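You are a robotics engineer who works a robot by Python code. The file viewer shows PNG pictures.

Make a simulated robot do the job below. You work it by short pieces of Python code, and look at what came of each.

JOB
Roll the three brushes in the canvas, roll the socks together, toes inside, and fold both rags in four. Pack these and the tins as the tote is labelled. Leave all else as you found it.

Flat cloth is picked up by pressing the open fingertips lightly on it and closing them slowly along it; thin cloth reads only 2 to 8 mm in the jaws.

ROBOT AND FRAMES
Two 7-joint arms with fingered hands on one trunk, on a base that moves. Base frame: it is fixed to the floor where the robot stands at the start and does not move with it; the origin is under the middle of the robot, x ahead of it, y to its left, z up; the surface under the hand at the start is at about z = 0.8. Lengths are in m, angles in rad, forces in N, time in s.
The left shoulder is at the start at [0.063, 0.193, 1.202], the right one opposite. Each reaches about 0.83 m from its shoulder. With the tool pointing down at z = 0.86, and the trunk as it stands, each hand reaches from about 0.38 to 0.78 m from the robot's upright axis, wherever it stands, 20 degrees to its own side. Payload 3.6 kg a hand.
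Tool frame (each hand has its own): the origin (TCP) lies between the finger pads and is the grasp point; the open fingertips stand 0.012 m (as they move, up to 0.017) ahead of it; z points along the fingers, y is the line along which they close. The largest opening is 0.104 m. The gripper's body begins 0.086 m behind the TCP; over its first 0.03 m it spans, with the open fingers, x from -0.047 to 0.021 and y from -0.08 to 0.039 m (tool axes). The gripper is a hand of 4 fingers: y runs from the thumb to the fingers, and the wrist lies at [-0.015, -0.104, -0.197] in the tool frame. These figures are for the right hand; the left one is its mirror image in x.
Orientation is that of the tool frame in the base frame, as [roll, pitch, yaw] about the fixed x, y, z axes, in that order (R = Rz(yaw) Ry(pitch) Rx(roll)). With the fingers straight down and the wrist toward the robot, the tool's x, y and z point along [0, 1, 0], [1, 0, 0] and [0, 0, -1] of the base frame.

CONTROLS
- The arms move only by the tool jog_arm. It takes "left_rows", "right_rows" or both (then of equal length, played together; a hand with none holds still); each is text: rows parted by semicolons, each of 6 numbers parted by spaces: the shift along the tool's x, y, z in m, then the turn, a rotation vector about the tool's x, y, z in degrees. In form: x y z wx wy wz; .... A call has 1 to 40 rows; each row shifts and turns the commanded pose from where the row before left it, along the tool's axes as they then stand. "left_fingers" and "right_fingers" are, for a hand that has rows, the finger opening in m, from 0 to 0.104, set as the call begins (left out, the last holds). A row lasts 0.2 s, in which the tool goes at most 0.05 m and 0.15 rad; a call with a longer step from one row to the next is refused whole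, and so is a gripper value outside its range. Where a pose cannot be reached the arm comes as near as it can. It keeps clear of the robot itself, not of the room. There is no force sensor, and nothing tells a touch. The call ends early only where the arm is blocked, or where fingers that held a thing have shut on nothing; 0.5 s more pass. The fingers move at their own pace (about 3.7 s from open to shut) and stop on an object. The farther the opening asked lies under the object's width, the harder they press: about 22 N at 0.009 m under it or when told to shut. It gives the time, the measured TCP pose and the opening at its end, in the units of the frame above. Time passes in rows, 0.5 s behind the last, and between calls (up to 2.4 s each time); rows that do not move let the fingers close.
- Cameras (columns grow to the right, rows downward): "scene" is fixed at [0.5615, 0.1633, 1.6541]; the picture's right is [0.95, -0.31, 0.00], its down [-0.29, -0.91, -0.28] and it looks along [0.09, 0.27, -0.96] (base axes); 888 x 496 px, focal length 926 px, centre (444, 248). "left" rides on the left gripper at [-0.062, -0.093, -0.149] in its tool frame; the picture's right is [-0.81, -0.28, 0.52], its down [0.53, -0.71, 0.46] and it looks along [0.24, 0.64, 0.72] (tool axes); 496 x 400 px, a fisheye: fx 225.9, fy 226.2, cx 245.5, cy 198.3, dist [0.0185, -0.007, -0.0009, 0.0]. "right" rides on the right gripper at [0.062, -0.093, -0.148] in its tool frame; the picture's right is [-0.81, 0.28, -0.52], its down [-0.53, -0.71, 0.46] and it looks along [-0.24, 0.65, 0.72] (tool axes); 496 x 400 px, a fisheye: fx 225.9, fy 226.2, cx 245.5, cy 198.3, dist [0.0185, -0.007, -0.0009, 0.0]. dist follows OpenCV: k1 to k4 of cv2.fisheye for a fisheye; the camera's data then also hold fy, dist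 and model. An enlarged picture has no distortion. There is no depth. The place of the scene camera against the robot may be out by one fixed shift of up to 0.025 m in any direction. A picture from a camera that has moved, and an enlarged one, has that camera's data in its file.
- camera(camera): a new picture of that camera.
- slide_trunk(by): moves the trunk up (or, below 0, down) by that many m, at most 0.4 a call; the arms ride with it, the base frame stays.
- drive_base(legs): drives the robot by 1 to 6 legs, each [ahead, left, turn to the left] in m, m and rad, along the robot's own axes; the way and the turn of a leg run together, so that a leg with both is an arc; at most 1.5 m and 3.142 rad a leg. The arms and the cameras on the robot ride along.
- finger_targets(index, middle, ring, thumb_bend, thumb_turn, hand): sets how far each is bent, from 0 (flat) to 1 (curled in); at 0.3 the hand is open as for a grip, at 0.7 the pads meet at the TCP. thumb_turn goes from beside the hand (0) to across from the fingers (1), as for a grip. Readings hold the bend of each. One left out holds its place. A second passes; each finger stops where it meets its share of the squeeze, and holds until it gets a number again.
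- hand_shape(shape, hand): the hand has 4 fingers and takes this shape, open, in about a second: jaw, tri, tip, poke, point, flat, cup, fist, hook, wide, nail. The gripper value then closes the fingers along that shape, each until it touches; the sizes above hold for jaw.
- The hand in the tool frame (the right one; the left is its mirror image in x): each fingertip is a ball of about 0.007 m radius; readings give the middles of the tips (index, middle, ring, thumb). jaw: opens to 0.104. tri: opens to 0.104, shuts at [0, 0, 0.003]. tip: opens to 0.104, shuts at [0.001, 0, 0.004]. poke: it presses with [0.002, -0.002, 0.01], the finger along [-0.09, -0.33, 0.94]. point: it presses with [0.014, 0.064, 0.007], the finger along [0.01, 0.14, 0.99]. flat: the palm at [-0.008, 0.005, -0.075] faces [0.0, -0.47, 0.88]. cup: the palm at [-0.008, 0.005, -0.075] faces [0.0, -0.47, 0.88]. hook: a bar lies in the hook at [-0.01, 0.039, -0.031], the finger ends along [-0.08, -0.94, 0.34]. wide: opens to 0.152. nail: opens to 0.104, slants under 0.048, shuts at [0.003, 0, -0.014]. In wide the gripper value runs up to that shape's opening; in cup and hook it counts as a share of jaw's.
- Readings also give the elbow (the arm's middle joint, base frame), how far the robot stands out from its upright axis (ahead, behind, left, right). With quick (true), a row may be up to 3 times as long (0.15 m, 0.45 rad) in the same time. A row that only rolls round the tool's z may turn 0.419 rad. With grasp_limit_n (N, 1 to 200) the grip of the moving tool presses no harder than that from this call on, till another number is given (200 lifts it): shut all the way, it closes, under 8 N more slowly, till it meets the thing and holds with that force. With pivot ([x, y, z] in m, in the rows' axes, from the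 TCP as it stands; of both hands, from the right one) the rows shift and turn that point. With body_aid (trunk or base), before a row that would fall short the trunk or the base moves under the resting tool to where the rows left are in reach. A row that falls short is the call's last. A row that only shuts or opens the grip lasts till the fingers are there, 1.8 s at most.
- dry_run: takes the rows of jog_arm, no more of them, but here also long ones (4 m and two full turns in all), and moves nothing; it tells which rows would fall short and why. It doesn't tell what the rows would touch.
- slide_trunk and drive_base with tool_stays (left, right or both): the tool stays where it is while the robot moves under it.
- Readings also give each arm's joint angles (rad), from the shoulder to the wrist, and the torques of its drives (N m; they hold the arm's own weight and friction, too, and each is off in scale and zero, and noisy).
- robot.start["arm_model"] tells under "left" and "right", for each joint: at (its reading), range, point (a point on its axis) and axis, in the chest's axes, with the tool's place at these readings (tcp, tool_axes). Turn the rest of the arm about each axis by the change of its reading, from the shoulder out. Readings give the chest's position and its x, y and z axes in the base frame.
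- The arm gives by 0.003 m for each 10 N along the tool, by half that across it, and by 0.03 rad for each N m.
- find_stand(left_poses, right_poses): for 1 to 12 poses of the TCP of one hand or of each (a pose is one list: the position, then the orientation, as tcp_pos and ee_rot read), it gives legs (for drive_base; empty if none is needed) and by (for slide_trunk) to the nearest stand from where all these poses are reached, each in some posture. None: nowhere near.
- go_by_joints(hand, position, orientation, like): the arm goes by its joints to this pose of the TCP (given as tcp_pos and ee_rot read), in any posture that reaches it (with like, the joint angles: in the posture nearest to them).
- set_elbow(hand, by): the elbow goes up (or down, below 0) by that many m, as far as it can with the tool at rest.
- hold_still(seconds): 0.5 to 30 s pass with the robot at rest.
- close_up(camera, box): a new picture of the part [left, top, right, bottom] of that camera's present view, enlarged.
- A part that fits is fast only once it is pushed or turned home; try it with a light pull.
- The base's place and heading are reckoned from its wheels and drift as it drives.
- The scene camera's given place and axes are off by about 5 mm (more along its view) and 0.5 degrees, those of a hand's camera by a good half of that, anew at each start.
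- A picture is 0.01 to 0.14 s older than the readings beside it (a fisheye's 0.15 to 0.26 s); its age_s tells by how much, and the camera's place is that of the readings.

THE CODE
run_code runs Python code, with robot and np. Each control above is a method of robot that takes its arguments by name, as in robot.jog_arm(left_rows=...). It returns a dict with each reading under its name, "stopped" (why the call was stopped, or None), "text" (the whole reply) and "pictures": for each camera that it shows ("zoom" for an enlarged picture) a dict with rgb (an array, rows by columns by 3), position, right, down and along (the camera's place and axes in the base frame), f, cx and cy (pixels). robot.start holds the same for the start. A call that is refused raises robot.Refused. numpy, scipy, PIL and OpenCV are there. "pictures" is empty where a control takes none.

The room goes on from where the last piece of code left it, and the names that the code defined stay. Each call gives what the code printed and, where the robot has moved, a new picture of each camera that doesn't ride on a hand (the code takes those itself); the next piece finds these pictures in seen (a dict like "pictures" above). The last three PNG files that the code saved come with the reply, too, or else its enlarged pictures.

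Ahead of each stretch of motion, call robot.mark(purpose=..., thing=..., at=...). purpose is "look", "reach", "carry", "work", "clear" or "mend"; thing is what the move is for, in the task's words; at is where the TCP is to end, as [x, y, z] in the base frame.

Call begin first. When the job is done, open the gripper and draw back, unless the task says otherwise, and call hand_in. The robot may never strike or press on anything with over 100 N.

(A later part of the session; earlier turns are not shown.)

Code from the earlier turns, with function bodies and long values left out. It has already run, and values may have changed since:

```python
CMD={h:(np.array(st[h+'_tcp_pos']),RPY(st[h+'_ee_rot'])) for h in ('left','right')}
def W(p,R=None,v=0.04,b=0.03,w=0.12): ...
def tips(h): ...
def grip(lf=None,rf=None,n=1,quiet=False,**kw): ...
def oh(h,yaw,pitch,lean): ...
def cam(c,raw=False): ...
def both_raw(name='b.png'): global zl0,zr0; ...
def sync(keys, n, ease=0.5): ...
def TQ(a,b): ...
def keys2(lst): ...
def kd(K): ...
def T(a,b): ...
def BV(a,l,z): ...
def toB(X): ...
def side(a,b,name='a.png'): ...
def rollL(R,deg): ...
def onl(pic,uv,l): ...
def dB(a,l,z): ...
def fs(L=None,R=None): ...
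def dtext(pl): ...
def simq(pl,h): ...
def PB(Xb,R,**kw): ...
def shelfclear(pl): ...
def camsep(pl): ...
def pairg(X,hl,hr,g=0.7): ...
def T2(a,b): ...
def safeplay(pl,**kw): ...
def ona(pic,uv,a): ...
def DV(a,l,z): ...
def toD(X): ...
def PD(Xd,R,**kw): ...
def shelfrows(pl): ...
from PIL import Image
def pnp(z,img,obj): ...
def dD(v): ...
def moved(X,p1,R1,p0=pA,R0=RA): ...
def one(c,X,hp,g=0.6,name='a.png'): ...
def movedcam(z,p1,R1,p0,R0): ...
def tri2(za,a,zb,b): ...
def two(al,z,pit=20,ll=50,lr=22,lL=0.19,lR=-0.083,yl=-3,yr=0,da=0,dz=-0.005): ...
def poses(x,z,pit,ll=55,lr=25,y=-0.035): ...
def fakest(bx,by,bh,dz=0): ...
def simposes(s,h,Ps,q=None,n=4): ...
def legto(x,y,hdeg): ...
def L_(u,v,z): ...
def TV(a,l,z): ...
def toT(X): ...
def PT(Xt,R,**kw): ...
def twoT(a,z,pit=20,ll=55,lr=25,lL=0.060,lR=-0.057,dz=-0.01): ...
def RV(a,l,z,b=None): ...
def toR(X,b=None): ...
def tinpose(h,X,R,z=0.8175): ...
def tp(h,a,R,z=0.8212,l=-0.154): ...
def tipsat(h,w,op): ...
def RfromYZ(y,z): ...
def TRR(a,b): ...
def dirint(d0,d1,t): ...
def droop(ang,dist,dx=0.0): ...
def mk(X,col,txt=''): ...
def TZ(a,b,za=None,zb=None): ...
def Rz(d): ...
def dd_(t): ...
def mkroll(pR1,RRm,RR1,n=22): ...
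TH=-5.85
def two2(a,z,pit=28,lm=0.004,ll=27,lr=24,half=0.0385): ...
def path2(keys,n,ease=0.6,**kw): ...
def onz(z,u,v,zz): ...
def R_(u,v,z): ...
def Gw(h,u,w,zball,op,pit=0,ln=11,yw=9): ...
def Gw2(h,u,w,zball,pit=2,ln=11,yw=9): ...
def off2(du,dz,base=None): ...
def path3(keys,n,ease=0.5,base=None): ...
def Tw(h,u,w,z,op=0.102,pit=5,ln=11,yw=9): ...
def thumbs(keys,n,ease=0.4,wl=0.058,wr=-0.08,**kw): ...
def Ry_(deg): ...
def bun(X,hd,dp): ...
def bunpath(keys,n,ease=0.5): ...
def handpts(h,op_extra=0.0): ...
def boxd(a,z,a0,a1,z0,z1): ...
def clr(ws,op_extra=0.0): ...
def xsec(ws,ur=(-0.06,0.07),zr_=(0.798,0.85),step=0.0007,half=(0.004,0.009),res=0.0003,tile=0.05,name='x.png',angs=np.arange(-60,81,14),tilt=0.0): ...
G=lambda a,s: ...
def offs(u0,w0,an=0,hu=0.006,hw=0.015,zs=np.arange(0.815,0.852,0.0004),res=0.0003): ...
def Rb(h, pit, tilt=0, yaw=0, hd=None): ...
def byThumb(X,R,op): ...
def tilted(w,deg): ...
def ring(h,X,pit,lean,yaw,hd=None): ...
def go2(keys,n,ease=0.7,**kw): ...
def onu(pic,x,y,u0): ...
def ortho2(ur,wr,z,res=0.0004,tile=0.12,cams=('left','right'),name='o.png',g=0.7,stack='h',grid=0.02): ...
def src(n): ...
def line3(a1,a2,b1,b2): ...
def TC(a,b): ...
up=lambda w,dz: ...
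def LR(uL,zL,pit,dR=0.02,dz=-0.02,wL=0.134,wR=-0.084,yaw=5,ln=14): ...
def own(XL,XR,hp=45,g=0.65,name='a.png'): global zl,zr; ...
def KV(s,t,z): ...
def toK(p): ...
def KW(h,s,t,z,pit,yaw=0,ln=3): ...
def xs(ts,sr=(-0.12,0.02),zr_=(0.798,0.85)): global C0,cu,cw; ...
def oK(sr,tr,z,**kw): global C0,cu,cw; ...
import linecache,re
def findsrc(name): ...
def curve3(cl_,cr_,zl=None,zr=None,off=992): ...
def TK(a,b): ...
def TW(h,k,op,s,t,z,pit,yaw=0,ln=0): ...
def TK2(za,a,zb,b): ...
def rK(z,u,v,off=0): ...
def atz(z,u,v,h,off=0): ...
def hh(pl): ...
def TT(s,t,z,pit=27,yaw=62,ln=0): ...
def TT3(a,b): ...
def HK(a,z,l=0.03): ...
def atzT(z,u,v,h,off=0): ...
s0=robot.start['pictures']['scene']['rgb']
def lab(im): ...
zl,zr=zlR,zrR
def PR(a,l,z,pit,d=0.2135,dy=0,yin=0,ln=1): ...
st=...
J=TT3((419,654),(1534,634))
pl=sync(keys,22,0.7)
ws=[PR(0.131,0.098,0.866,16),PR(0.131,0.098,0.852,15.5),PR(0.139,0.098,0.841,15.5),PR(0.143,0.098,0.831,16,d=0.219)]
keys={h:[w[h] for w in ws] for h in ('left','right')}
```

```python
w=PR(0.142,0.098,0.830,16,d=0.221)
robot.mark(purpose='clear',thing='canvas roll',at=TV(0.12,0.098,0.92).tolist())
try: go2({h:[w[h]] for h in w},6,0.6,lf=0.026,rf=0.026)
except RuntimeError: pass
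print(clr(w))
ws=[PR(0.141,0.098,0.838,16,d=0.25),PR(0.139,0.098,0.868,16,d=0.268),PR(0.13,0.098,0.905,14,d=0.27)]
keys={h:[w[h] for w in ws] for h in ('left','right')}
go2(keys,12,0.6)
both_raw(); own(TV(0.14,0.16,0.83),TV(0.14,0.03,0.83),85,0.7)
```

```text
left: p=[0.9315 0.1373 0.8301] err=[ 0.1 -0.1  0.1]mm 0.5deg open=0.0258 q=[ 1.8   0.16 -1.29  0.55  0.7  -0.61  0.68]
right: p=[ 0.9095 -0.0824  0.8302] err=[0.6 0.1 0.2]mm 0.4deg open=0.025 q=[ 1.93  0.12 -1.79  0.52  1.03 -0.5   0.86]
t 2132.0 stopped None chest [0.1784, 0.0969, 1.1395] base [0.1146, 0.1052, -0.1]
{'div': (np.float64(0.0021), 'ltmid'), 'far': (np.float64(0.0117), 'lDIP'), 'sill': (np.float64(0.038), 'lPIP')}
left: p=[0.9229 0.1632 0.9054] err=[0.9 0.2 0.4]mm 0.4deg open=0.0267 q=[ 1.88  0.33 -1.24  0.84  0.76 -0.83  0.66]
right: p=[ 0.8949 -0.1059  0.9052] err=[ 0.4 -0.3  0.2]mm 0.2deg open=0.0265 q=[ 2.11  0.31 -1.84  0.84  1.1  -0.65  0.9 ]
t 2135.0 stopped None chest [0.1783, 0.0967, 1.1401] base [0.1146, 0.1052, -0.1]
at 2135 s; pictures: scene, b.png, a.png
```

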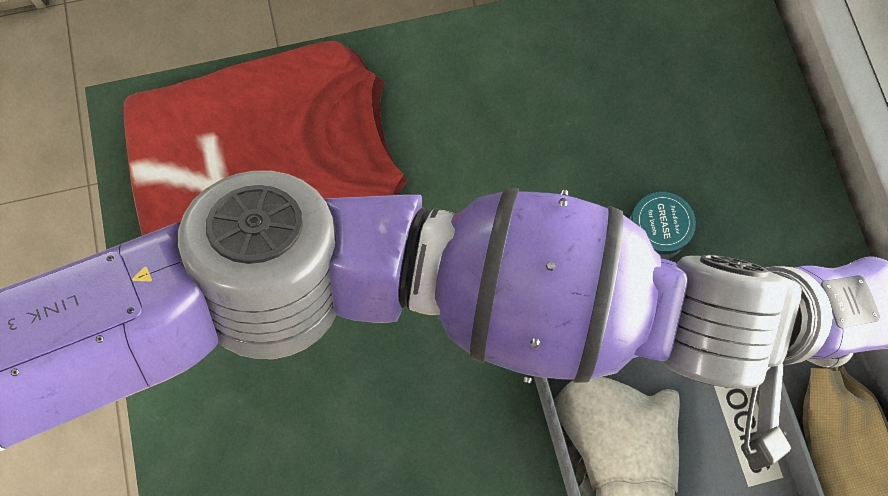

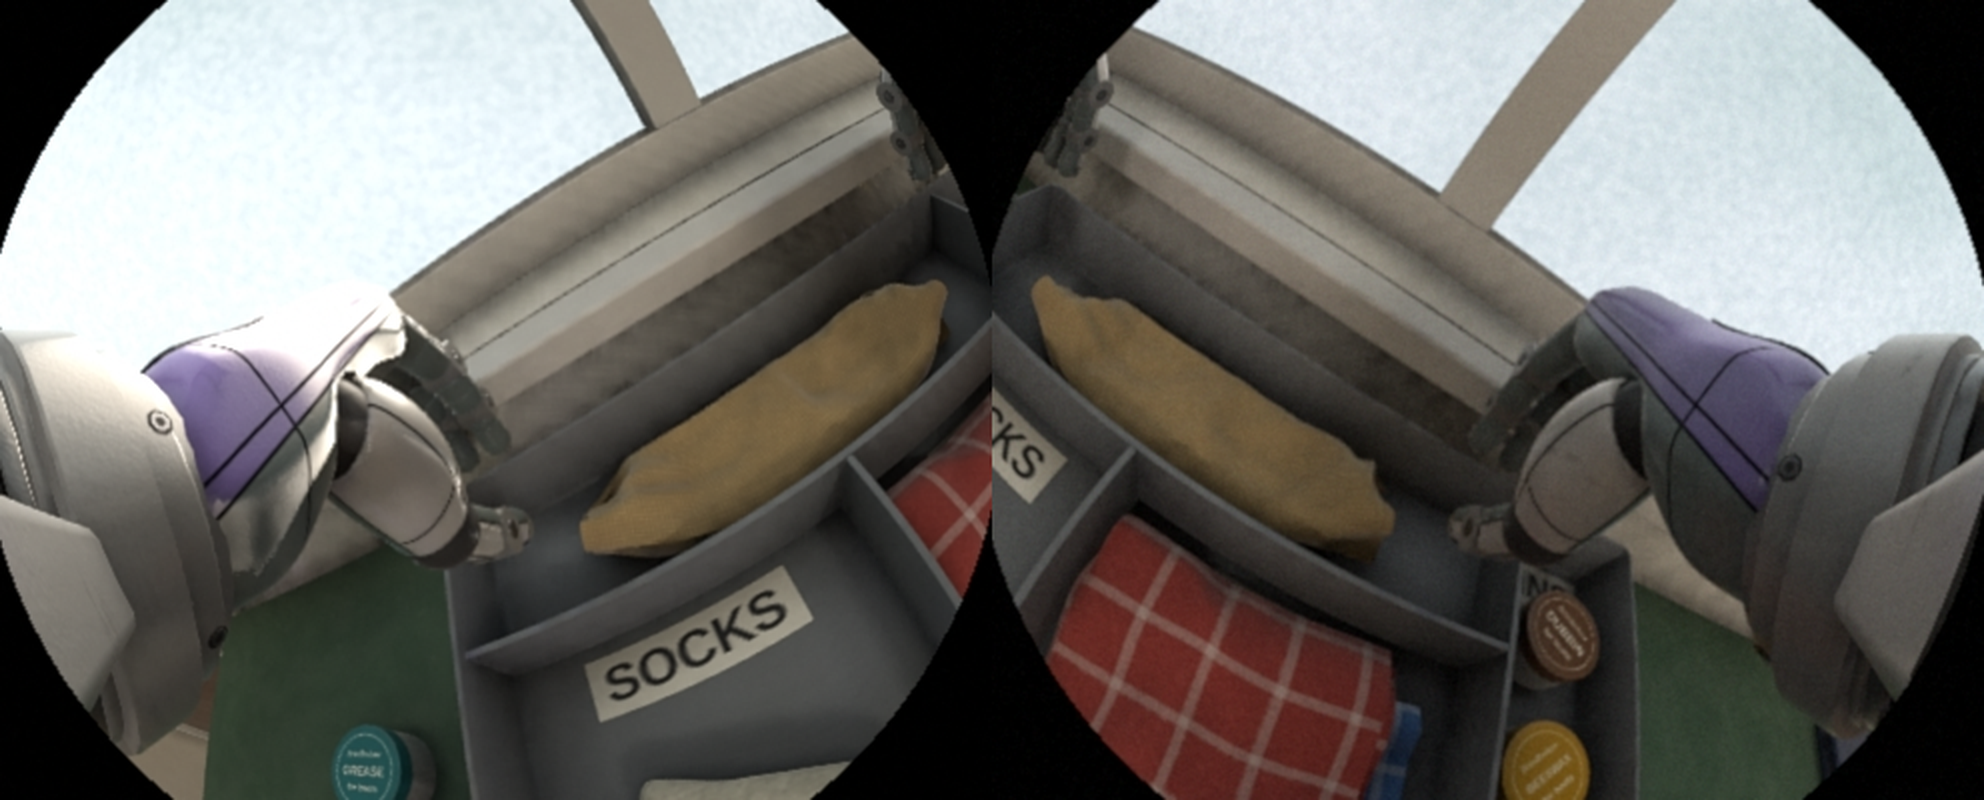

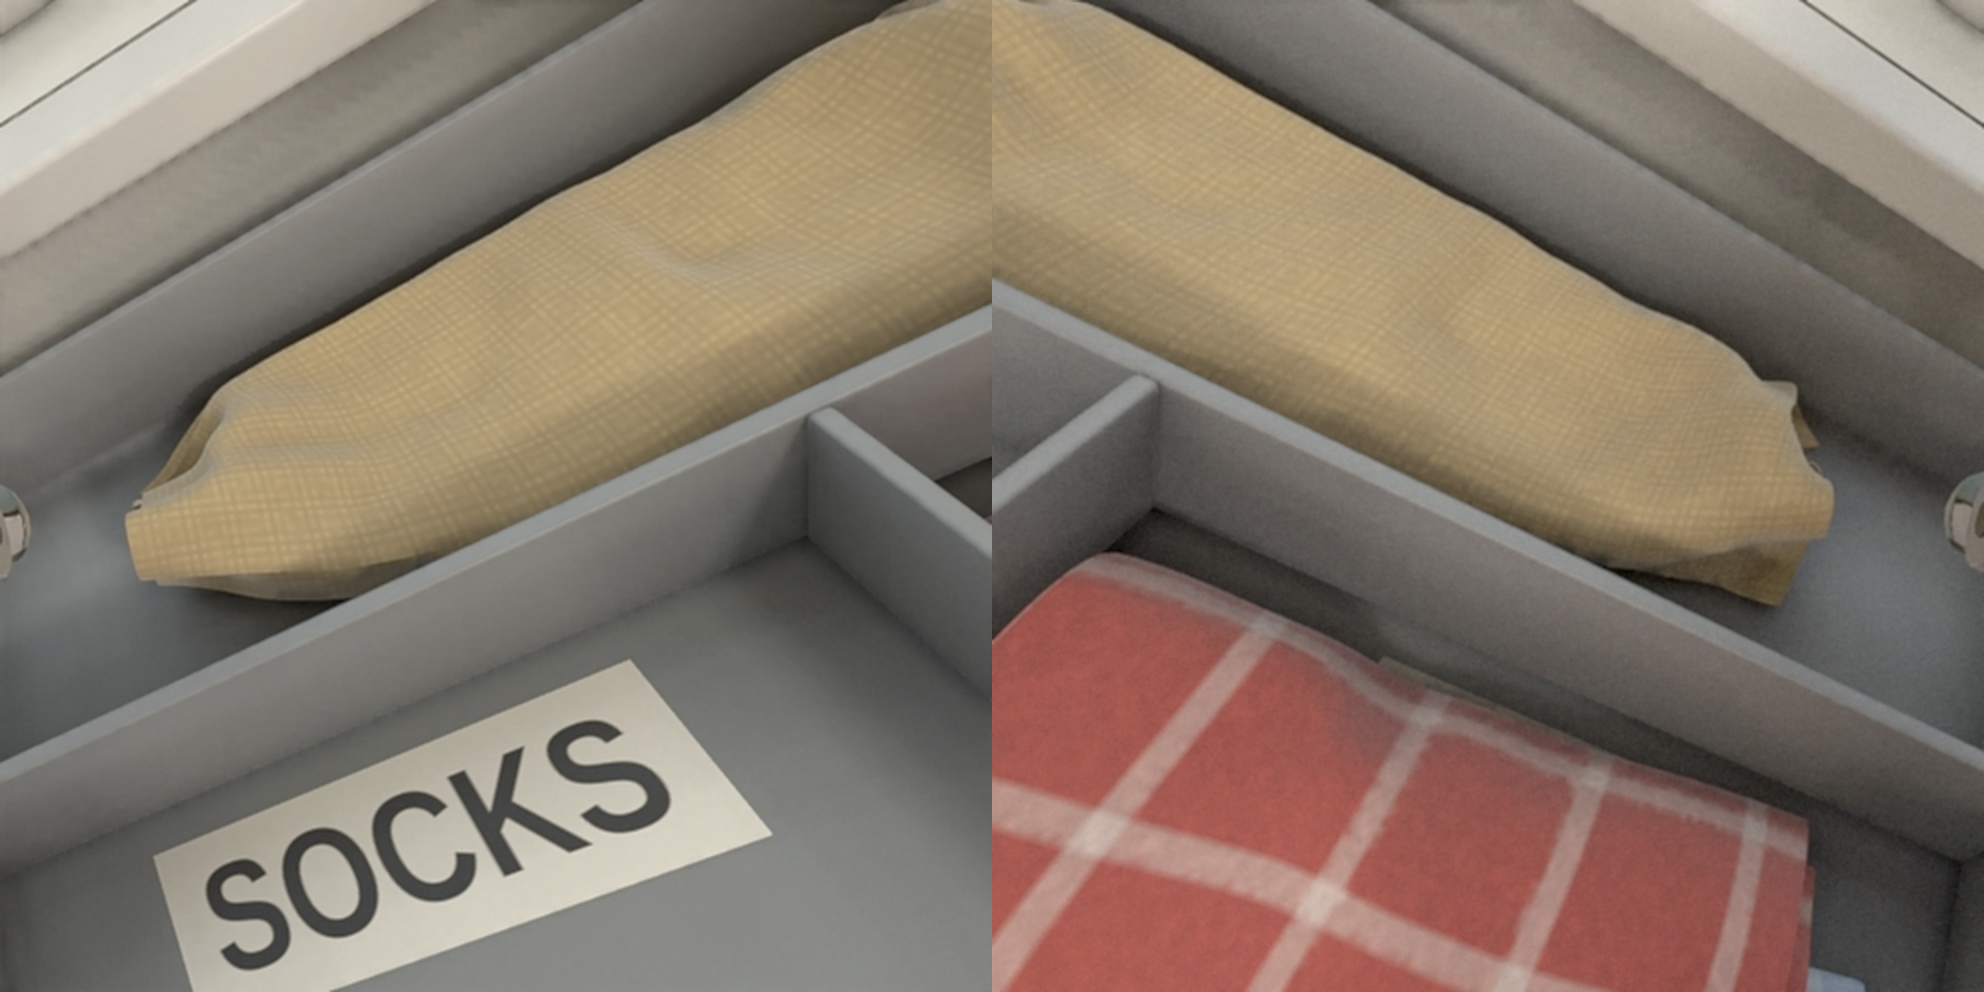

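```python
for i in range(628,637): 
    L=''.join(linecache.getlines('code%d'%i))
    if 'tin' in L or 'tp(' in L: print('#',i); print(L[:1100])
zG=one('left',np.array([0.8475,0.324,0.825]),45,0.7,name='a1.png')
zT=one('right',TV(0.02,-0.14,0.83),90,0.7,name='a2.png')
```

```text
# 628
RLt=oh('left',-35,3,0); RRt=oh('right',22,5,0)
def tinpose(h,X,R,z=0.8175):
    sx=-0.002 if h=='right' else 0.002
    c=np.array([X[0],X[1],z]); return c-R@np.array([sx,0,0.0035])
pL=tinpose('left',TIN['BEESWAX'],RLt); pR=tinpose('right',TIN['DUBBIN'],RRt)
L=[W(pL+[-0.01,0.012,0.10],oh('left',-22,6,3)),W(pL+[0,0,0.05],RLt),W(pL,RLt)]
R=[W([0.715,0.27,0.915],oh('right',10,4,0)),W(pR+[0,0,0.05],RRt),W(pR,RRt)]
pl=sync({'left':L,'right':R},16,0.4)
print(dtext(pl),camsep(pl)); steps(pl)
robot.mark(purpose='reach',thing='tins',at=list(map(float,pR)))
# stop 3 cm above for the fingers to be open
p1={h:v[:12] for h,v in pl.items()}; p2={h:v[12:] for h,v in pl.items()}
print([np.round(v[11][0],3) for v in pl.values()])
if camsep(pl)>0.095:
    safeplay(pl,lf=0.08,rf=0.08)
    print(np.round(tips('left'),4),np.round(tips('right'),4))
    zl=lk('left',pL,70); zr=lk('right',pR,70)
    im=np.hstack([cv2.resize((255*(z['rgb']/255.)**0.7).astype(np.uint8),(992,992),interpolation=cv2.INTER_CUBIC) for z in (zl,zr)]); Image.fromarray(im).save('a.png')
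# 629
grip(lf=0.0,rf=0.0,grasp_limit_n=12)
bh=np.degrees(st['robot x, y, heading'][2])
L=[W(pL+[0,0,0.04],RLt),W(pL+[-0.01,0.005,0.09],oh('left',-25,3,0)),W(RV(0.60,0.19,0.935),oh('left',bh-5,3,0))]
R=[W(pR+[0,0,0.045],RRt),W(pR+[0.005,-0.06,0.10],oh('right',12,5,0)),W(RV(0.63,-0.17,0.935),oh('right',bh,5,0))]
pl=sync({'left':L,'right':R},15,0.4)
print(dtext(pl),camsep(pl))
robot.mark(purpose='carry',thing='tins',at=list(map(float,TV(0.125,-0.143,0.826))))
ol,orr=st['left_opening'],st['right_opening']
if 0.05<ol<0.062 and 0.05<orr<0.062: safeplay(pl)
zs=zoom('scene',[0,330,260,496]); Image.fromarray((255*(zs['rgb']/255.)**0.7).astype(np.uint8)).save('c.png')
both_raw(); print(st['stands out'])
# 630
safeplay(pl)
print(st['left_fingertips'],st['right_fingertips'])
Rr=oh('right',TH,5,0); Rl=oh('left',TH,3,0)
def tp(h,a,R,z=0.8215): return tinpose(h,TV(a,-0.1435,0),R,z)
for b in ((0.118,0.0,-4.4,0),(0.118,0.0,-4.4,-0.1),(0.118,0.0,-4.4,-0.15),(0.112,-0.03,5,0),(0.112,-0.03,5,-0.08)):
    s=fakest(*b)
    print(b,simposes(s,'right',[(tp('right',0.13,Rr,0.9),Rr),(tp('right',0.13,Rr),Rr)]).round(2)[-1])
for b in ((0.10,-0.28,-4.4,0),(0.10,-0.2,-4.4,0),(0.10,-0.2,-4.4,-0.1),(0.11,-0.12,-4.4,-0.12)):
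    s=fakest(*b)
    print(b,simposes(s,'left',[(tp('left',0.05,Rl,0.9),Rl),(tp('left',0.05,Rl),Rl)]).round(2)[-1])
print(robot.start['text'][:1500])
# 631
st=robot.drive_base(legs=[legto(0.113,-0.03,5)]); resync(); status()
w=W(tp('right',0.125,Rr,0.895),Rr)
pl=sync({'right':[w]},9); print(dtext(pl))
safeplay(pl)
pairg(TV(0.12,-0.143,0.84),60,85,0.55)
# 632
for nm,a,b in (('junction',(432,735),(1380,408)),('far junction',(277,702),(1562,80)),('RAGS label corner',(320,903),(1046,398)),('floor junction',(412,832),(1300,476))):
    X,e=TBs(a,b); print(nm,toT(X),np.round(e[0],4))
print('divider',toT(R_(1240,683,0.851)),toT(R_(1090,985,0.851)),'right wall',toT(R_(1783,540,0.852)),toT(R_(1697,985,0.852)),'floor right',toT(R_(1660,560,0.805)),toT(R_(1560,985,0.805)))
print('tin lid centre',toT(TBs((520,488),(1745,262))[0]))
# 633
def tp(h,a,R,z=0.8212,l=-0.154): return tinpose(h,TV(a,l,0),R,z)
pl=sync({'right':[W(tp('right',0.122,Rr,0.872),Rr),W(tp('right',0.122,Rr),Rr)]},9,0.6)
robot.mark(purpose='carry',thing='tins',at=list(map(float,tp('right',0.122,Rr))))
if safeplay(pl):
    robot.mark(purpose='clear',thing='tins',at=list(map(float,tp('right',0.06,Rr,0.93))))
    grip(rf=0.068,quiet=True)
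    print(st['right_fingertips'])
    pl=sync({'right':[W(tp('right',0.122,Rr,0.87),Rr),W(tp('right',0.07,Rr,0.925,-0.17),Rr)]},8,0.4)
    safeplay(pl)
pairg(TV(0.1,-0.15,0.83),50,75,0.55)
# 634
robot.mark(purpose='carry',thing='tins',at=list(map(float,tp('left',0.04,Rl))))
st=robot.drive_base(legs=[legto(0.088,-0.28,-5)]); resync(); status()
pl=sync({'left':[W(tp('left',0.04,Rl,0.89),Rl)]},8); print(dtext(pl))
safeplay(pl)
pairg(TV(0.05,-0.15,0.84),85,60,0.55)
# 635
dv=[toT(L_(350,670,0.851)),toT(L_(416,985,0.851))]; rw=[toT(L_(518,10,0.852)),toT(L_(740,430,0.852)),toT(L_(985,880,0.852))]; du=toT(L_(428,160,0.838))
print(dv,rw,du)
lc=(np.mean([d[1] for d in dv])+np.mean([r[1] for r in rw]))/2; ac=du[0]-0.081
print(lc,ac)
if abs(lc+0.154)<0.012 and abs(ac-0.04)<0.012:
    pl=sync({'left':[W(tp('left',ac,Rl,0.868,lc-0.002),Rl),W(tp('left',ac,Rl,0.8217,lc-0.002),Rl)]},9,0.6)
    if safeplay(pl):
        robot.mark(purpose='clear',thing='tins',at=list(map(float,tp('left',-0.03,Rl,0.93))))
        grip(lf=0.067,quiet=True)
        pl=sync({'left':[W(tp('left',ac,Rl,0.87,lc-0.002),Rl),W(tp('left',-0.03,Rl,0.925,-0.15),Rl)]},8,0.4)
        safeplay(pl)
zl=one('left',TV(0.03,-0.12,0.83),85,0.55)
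at 2135 s; pictures: a1.png, a2.png
```

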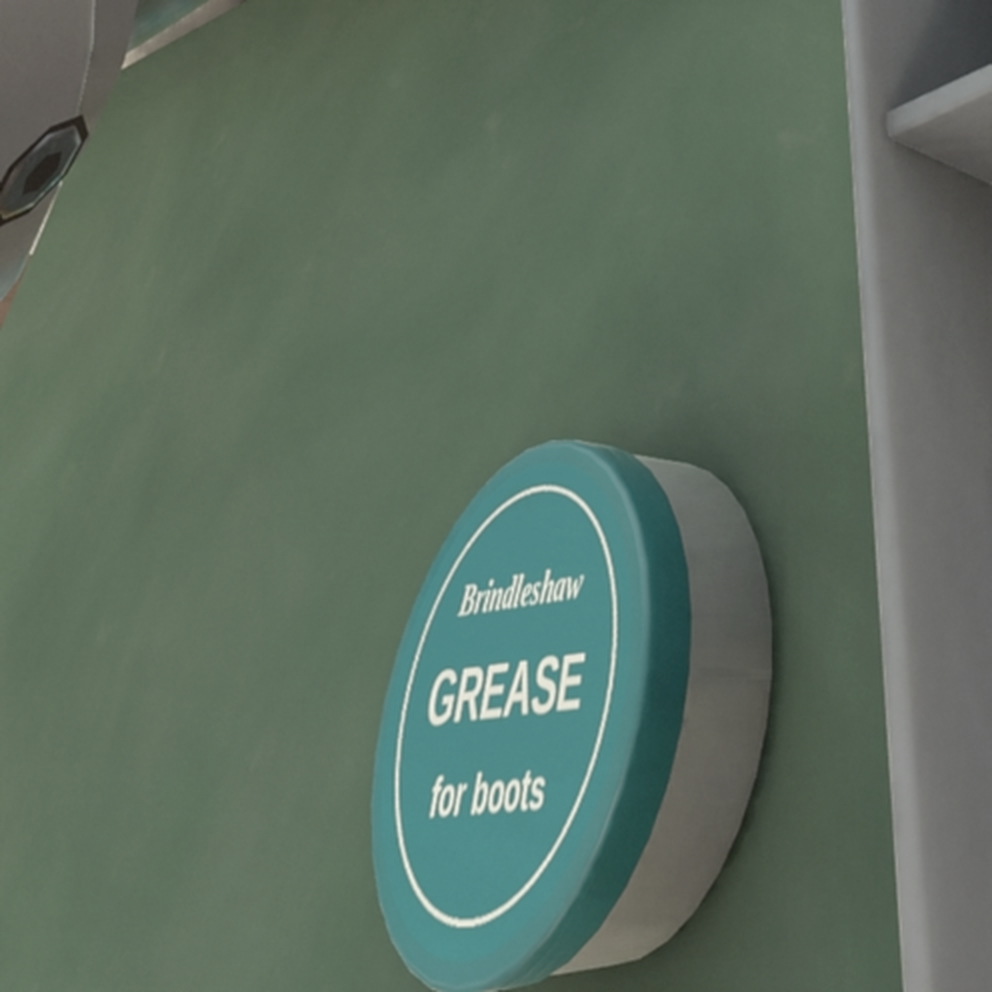

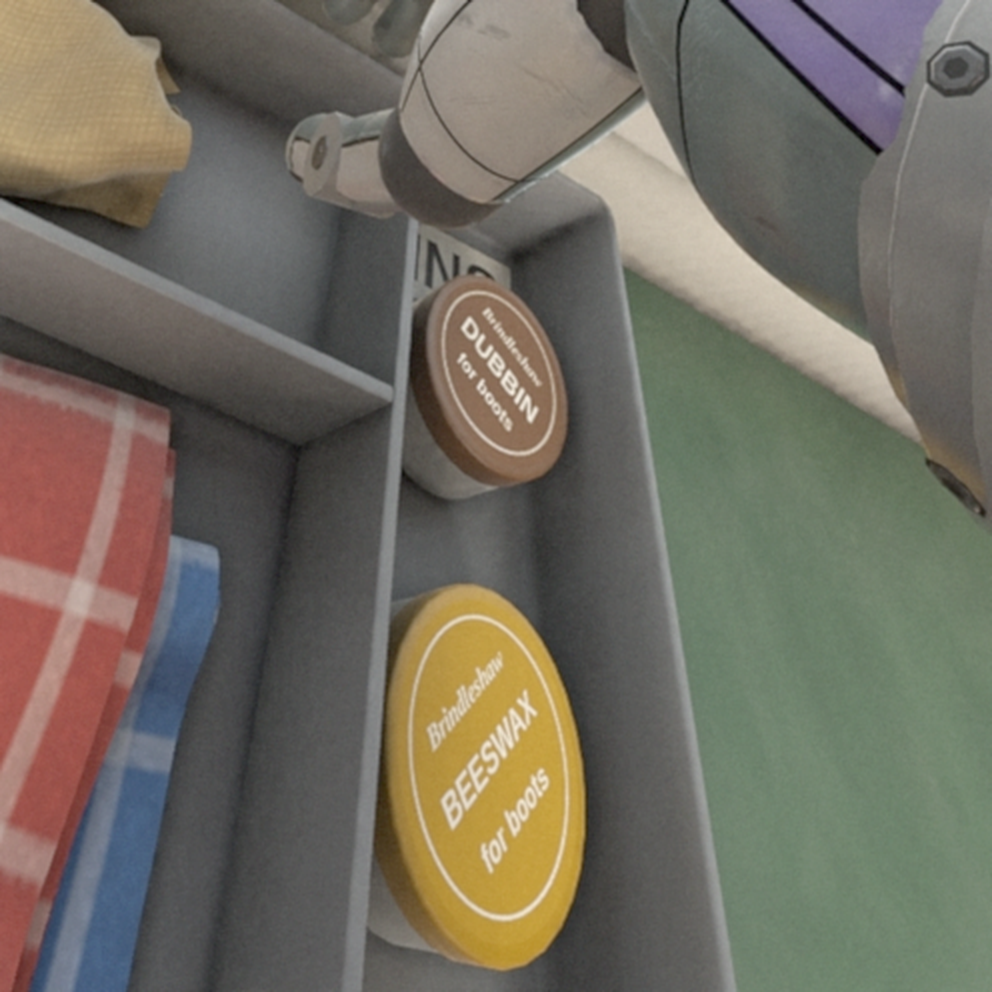

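```python
def cfit(z,pts,h):
    P=np.array([atzT(z,u,v,h)[:2] for u,v in pts]); A=np.c_[2*P,np.ones(len(P))]; x=np.linalg.lstsq(A,(P**2).sum(1),rcond=None)[0]
    r=np.sqrt(x[2]+x[0]**2+x[1]**2); return np.round([x[0],x[1],r,np.std(np.linalg.norm(P-x[:2],axis=1))],4)
for h in (0.832,0.835,0.838): print('GREASE',h,cfit(zG,[(548,486),(615,630),(580,800),(465,925),(397,790),(440,590)],h))
for h in (0.836,0.839,0.842):
    print('BEES',h,cfit(zT,[(473,614),(409,730),(430,850),(505,919),(567,800),(540,680)],h),'DUB',cfit(zT,[(472,291),(441,345),(470,420),(522,455),(555,400),(520,320)],h))
print('div',[np.round(atzT(zT,u,v,0.853),4).tolist() for u,v in [(412,230),(398,400),(352,980)]],'wall',[np.round(atzT(zT,u,v,0.855),4).tolist() for u,v in [(612,230),(672,600),(730,980)]])
for yaw in (0,-20,-35):
  for pit in (3,10):
    R=oh('left',TH+yaw,pit,0); ws=[(tinpose('left',TV(0.04,0.39,0),oh('left',TH,3,0),0.9),oh('left',TH,3,0)),(tp('left',-0.05,R,0.9,-0.14),R),(tp('left',-0.05,R,0.822,-0.14),R)]
    print(yaw,pit,np.round(simposes(st,'left',ws,n=10)[-2:],2).tolist())
```

```text
GREASE 0.832 [0.0444 0.3862 0.0231 0.0002]
GREASE 0.835 [0.0438 0.3829 0.0228 0.0002]
GREASE 0.838 [0.0432 0.3797 0.0224 0.0002]
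BEES 0.836 [ 0.0362 -0.1426  0.0233  0.0003] DUB [ 0.1222 -0.1472  0.0232  0.0007]
BEES 0.839 [ 0.0356 -0.14    0.0229  0.0003] DUB [ 0.1203 -0.1446  0.0228  0.0007]
BEES 0.842 [ 0.0351 -0.1374  0.0225  0.0003] DUB [ 0.1184 -0.1419  0.0225  0.0007]
div [[0.1398, -0.0974, 0.853], [0.0906, -0.0975, 0.853], [0.0013, -0.098, 0.853]] wall [[0.1833, -0.1886, 0.855], [0.0733, -0.1902, 0.855], [0.0128, -0.1899, 0.855]]
0 3 [[2.02, -0.39, -1.57, 0.77, 0.82, -1.26, 1.28, 6.0, 0.03], [1.84, -0.39, -1.57, 0.73, 0.64, -1.16, 1.32, 9.68, 0.05]]
0 10 [[1.97, -0.39, -1.56, 0.84, 0.64, -1.3, 1.36, 1.41, 0.01], [1.79, -0.39, -1.57, 0.78, 0.46, -1.19, 1.4, 5.32, 0.03]]
-20 3 [[1.92, -0.32, -1.35, 0.84, 0.73, -1.16, 0.86, 0.01, 0.0], [1.79, -0.35, -1.43, 0.73, 0.66, -1.01, 0.88, 0.0, 0.0]]
-20 10 [[1.86, -0.24, -1.37, 1.03, 0.57, -1.16, 1.0, 0.01, 0.0], [1.74, -0.27, -1.45, 0.92, 0.48, -1.01, 1.04, 0.0, 0.0]]
-35 3 [[1.91, -0.25, -1.33, 0.87, 0.89, -1.05, 0.55, 0.01, 0.0], [1.79, -0.29, -1.4, 0.76, 0.83, -0.9, 0.54, 0.0, 0.0]]
-35 10 [[1.86, -0.16, -1.35, 1.06, 0.74, -0.99, 0.69, 0.01, 0.0], [1.74, -0.19, -1.42, 0.95, 0.65, -0.85, 0.71, 0.0, 0.0]]
at 2135 s; pictures: none, as the robot has not moved
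```

```python
XG=TV(0.044,0.383,0); RG=oh('left',TH-3,3,0); pG=tinpose('left',XG,RG,0.821)
kl=[W(TV(0.095,0.31,0.915),oh('left',TH-1,9,1)),W(pG+[0,0,0.07],RG),W(pG+[0,0,0.035],RG)]
kr=[W(TV(0.04,-0.10,0.925),oh('right',TH+3,12,1)),W(TV(-0.09,-0.22,0.935),oh('right',TH+8,10,1)),W(TV(-0.17,-0.31,0.93),oh('right',TH+12,8,1))]
keys={'left':kl,'right':kr}; pl=sync(keys,18,0.6); print(camsep(pl),dtext(pl),dtext(sync({'left':kl+[W(pG,RG)]},18,0.6)))
robot.mark(purpose='reach',thing='GREASE tin',at=pG.tolist())
go2(keys,18,0.6,lf=0.082,rf=0.08)
print(np.round([toT(x) for x in tips('left')],4))
zG=one('left',XG+[0,0,0.83],75,0.7,name='a1.png'); both_raw()
```

```text
0.1613653081094432 ['every row is in reach'] ['every row is in reach']
left: p=[0.8511 0.3191 0.8589] err=[-0.1  0.1 -0.6]mm 0.1deg open=0.0827 q=[ 1.76  0.75 -1.2   1.15  1.04 -0.92  0.39]
right: p=[ 0.5683 -0.3464  0.9297] err=[ 0.1  0.2 -0.3]mm 0.1deg open=0.0798 q=[ 2.35  1.64 -1.87  1.94  1.45 -0.74  0.14]
t 2139.0 stopped None chest [0.178, 0.0968, 1.141] base [0.1146, 0.1052, -0.1]
[[ 0.0904  0.3725  0.8571]
 [ 0.0921  0.39    0.8574]
 [ 0.0926  0.4047  0.8609]
 [-0.0048  0.384   0.8535]]
at 2139 s; pictures: scene, a1.png, b.png
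```

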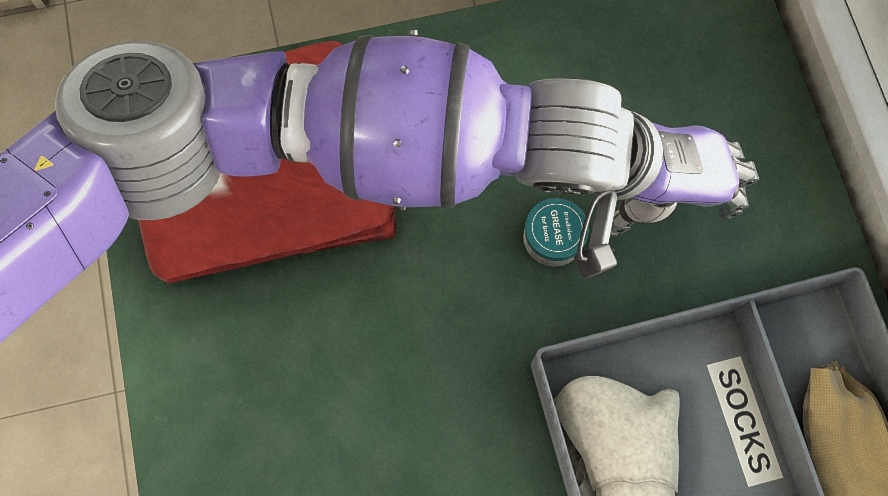

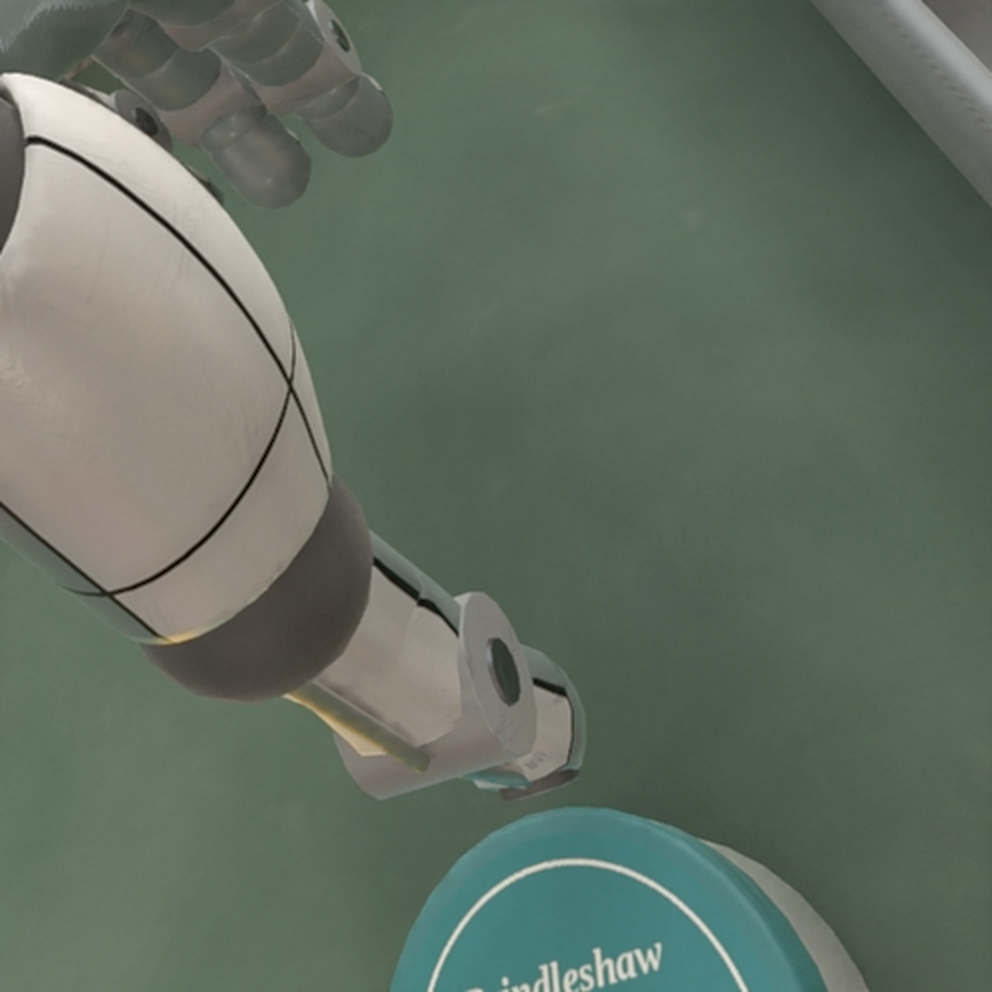

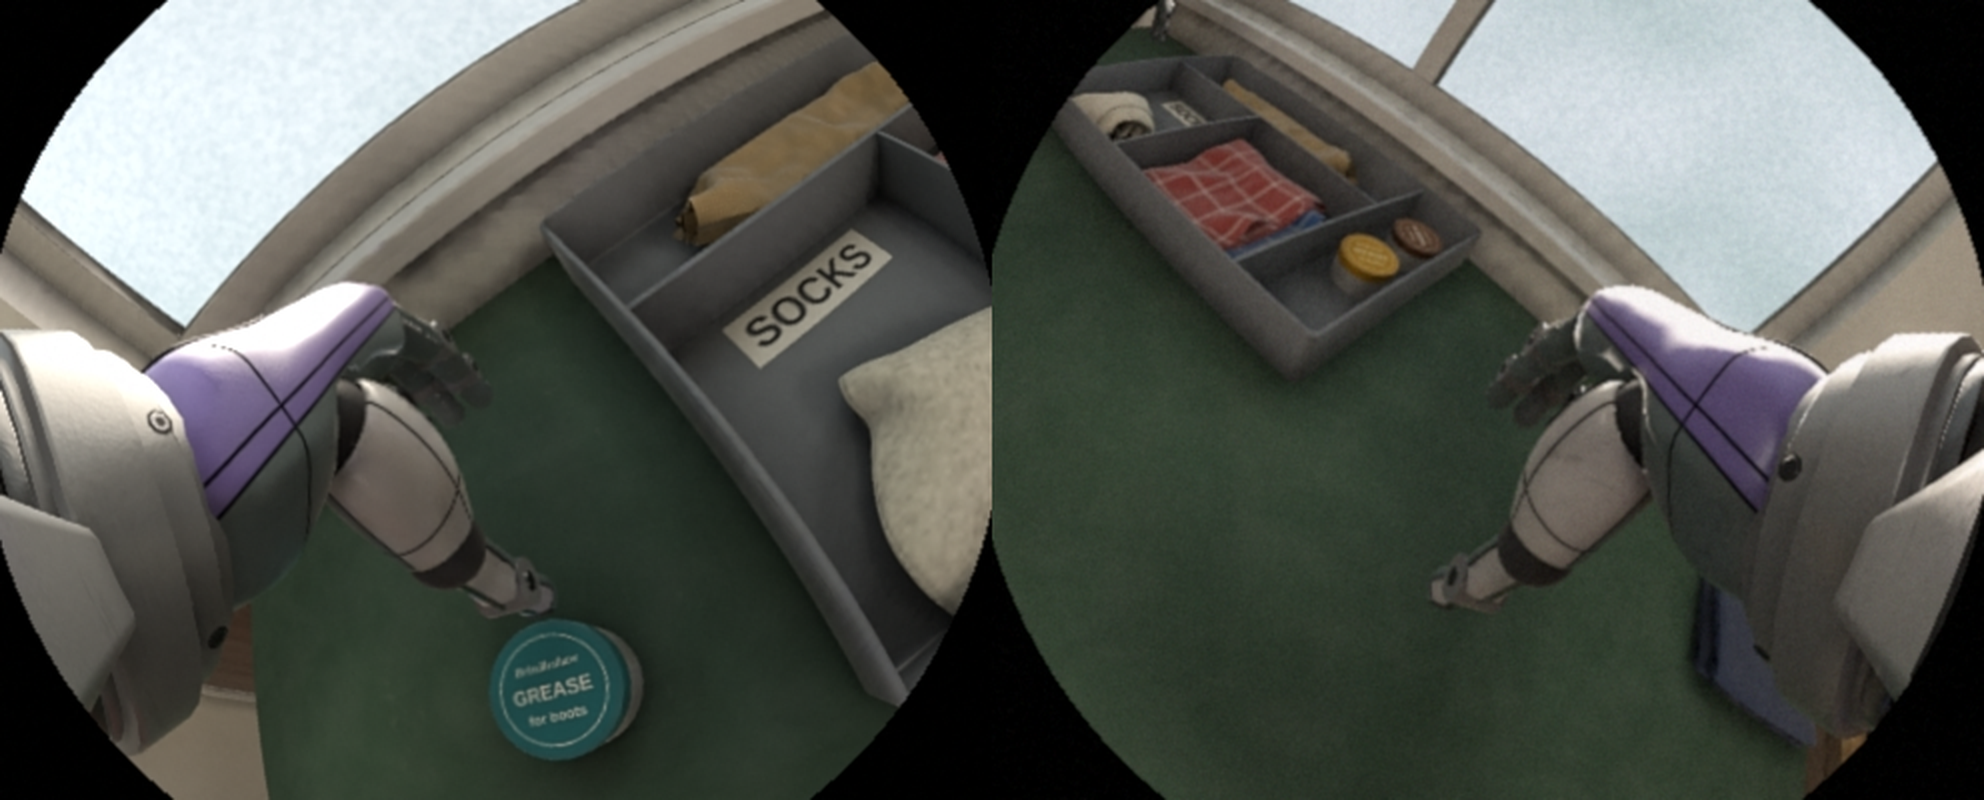

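```python
zG=one('left',TV(-0.055,0.39,0.83),60,0.7,name='a1.png')
s1=cam('scene')['rgb']; Image.fromarray(((s0.astype(float)+s1)/2).astype(np.uint8)).resize((1776,992),Image.LANCZOS).save('c.png')
print(st['text'][:300])
```

```text
clock: 2139.0
left_tcp_pos: [0.8511, 0.3191, 0.8589]
left_ee_rot: [3.088, 0.0, 1.417]
left_opening: 0.0827
left_shape: jaw
left_bend: [0.39, 0.39, 0.39, 0.37, 0.99]
left_fingertips: [[-0.0062, 0.047, 0.0043], [0.0114, 0.0478, 0.0041], [0.0261, 0.0478, 0.0006], [0.0004, -0.0487, 0.0028]]
left_joint a
at 2139 s; pictures: a1.png, c.png
```

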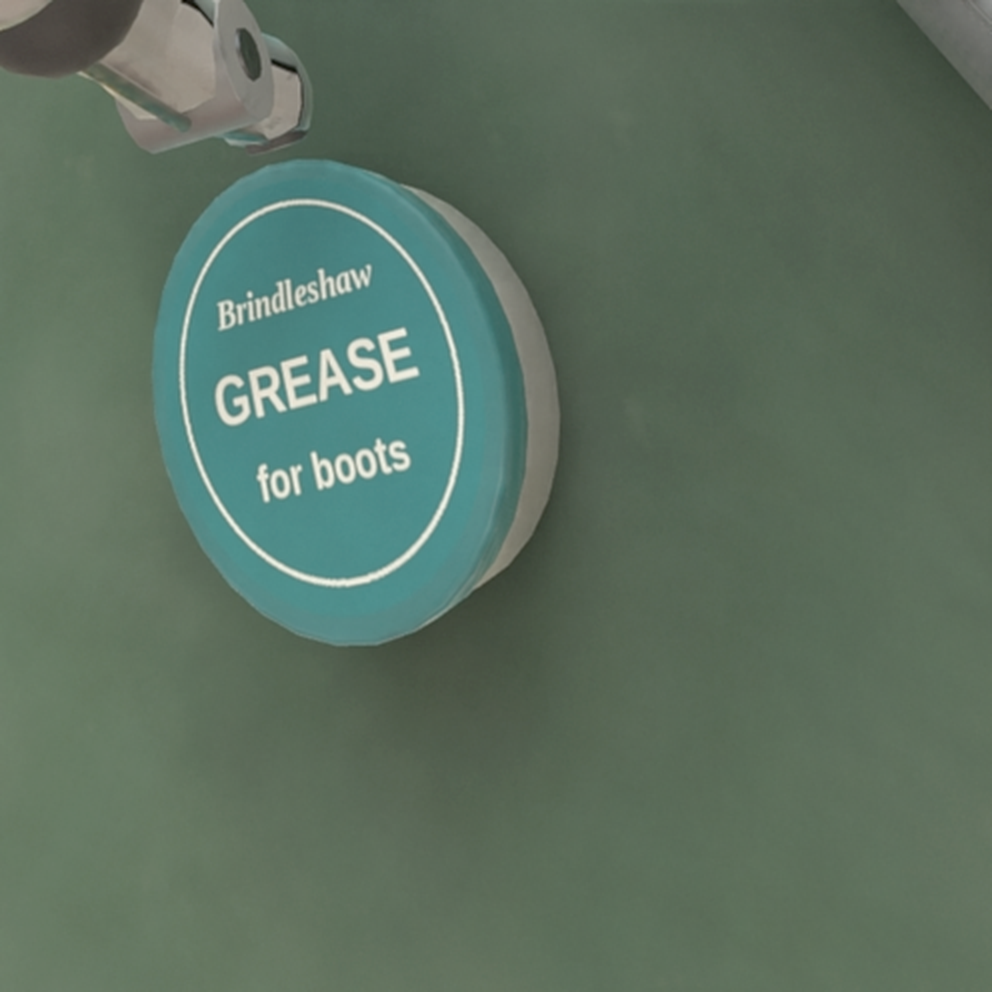

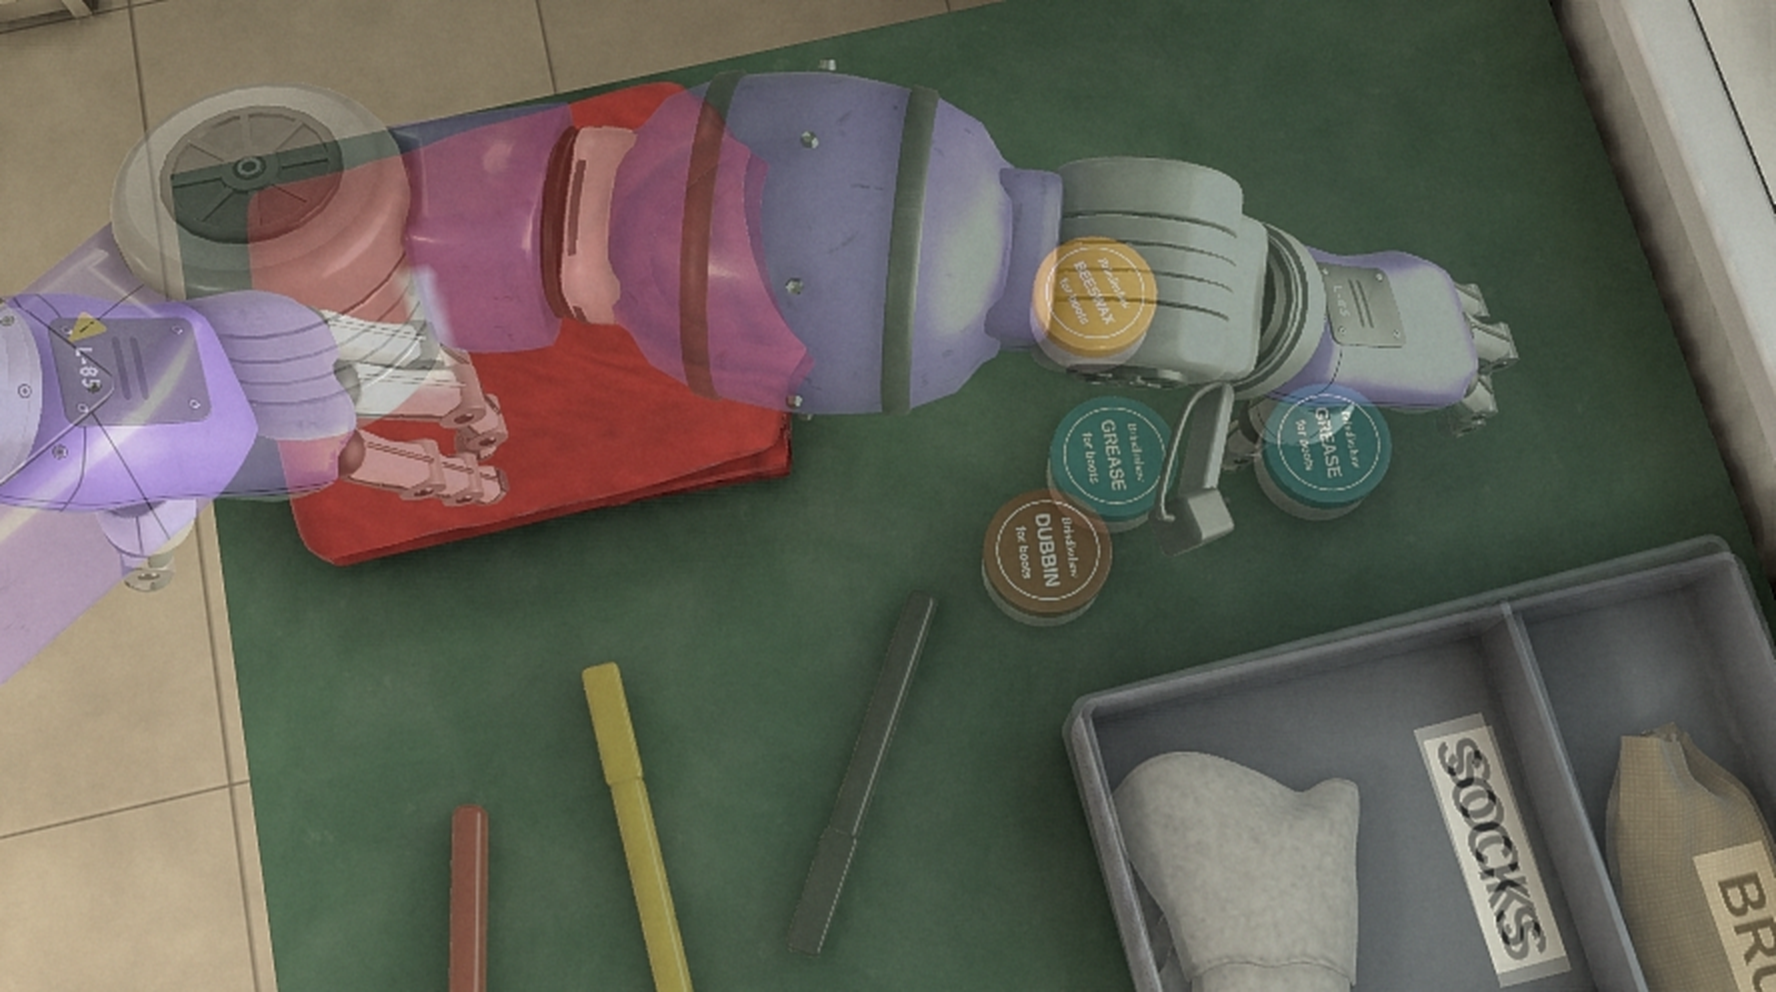

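```python
c=cfit(zG,[(303,202),(182,370),(240,535),(345,583),(461,410),(415,265)],0.835); print(c)
XG=TV(c[0],c[1],0); RG=oh('left',TH-3,3,0); pG=tinpose('left',XG,RG,0.821)
kl=[W((CMD['left'][0]+pG)/2*[1,1,0]+[0,0,0.868],RG),W(pG+[0.003,0,0.036],RG),W(pG,RG)]
robot.mark(purpose='reach',thing='GREASE tin',at=pG.tolist())
if abs(c[2]-0.0228)<0.001 and go2({'left':kl[:2]},8,0.6):
    zG=one('left',XG+[0,0,0.83],75,0.7,name='a1.png')
    print(np.round([toT(x) for x in tips('left')],4))
```

```text
[-0.0381  0.3984  0.0224  0.0001]
left: p=[0.7748 0.3423 0.8605] err=[ 0.7 -0.4  0. ]mm 0.2deg open=0.0827 q=[ 1.69  1.02 -1.22  1.58  0.99 -0.94  0.6 ]
right: p=[ 0.5685 -0.3462  0.9297] err=[ 0.3  0.4 -0.3]mm 0.2deg open=0.0798 q=[ 2.36  1.64 -1.87  1.94  1.46 -0.75  0.14]
t 2140.9 stopped None chest [0.1783, 0.0968, 1.1395] base [0.1146, 0.1052, -0.1]
[[ 0.0121  0.3878  0.8588]
 [ 0.0138  0.4053  0.8591]
 [ 0.0144  0.42    0.8626]
 [-0.0831  0.3993  0.855 ]]
at 2141 s; pictures: scene, a1.png
```

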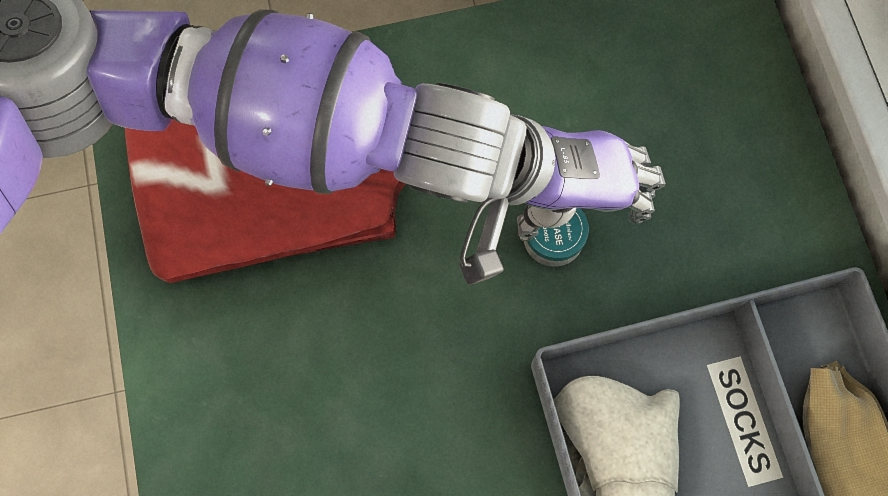

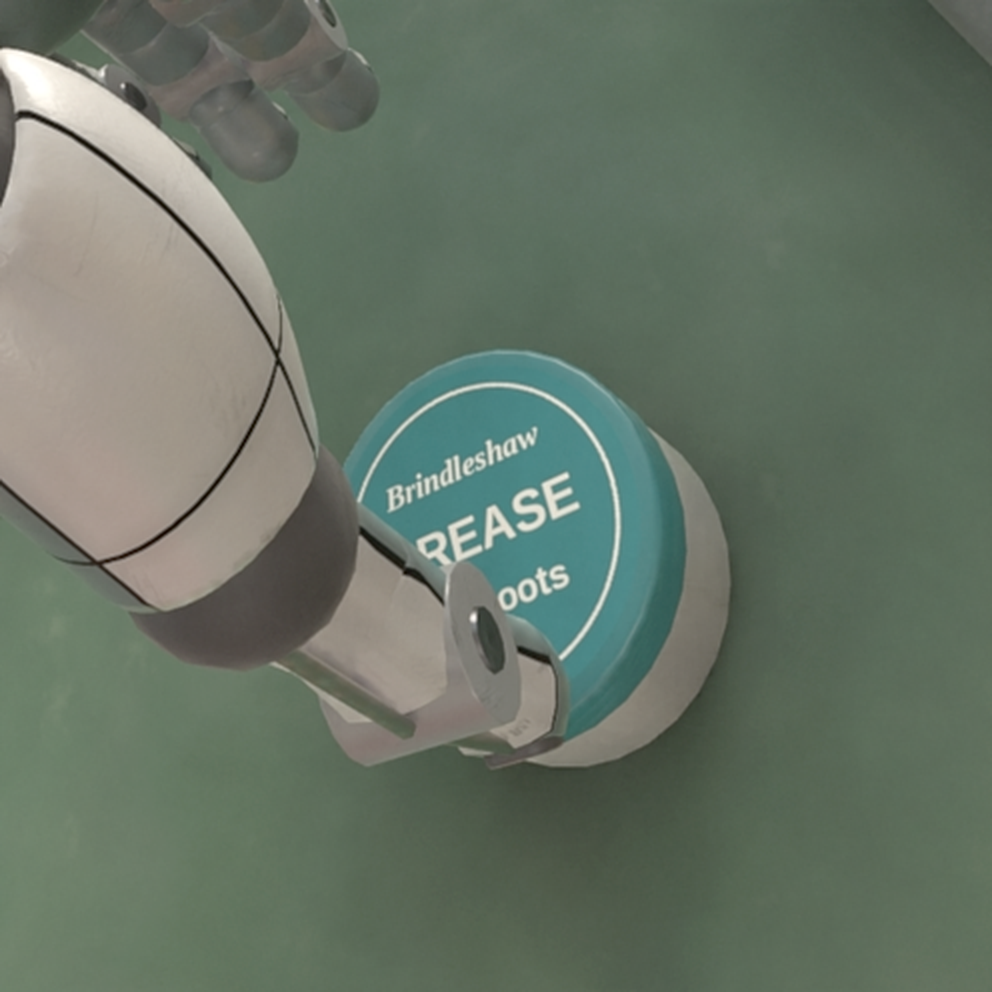

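```python
for h in (0.832,0.835): print(h,cfit(zG,[(362,497),(420,412),(500,384),(575,420),(619,530),(600,610),(563,657)],h))
c2=cfit(zG,[(362,497),(420,412),(500,384),(575,420),(619,530),(600,610),(563,657)],0.834)
XG=TV(c2[0],c2[1],0); pG=tinpose('left',XG,RG,0.8205)
if np.hypot(*(c2[:2]-c[:2]))<0.008 and go2({'left':[W(pG,RG)]},6,0.7):
    robot.mark(purpose='carry',thing='GREASE tin',at=TV(-0.05,-0.143,0.828).tolist())
    try: grip(lf=0.0,grasp_limit_n=12)
    except RuntimeError: pass
    print(st['left_fingertips'])
zG=one('left',XG+[0,0,0.83],75,0.7,name='a1.png')
zT=one('right',TV(-0.04,-0.14,0.84),60,0.7,name='a2.png')
```

```text
0.832 [-0.0542  0.4027  0.0228  0.0002]
0.835 [-0.0556  0.4016  0.0224  0.0002]
at 2141 s; pictures: a1.png, a2.png
```

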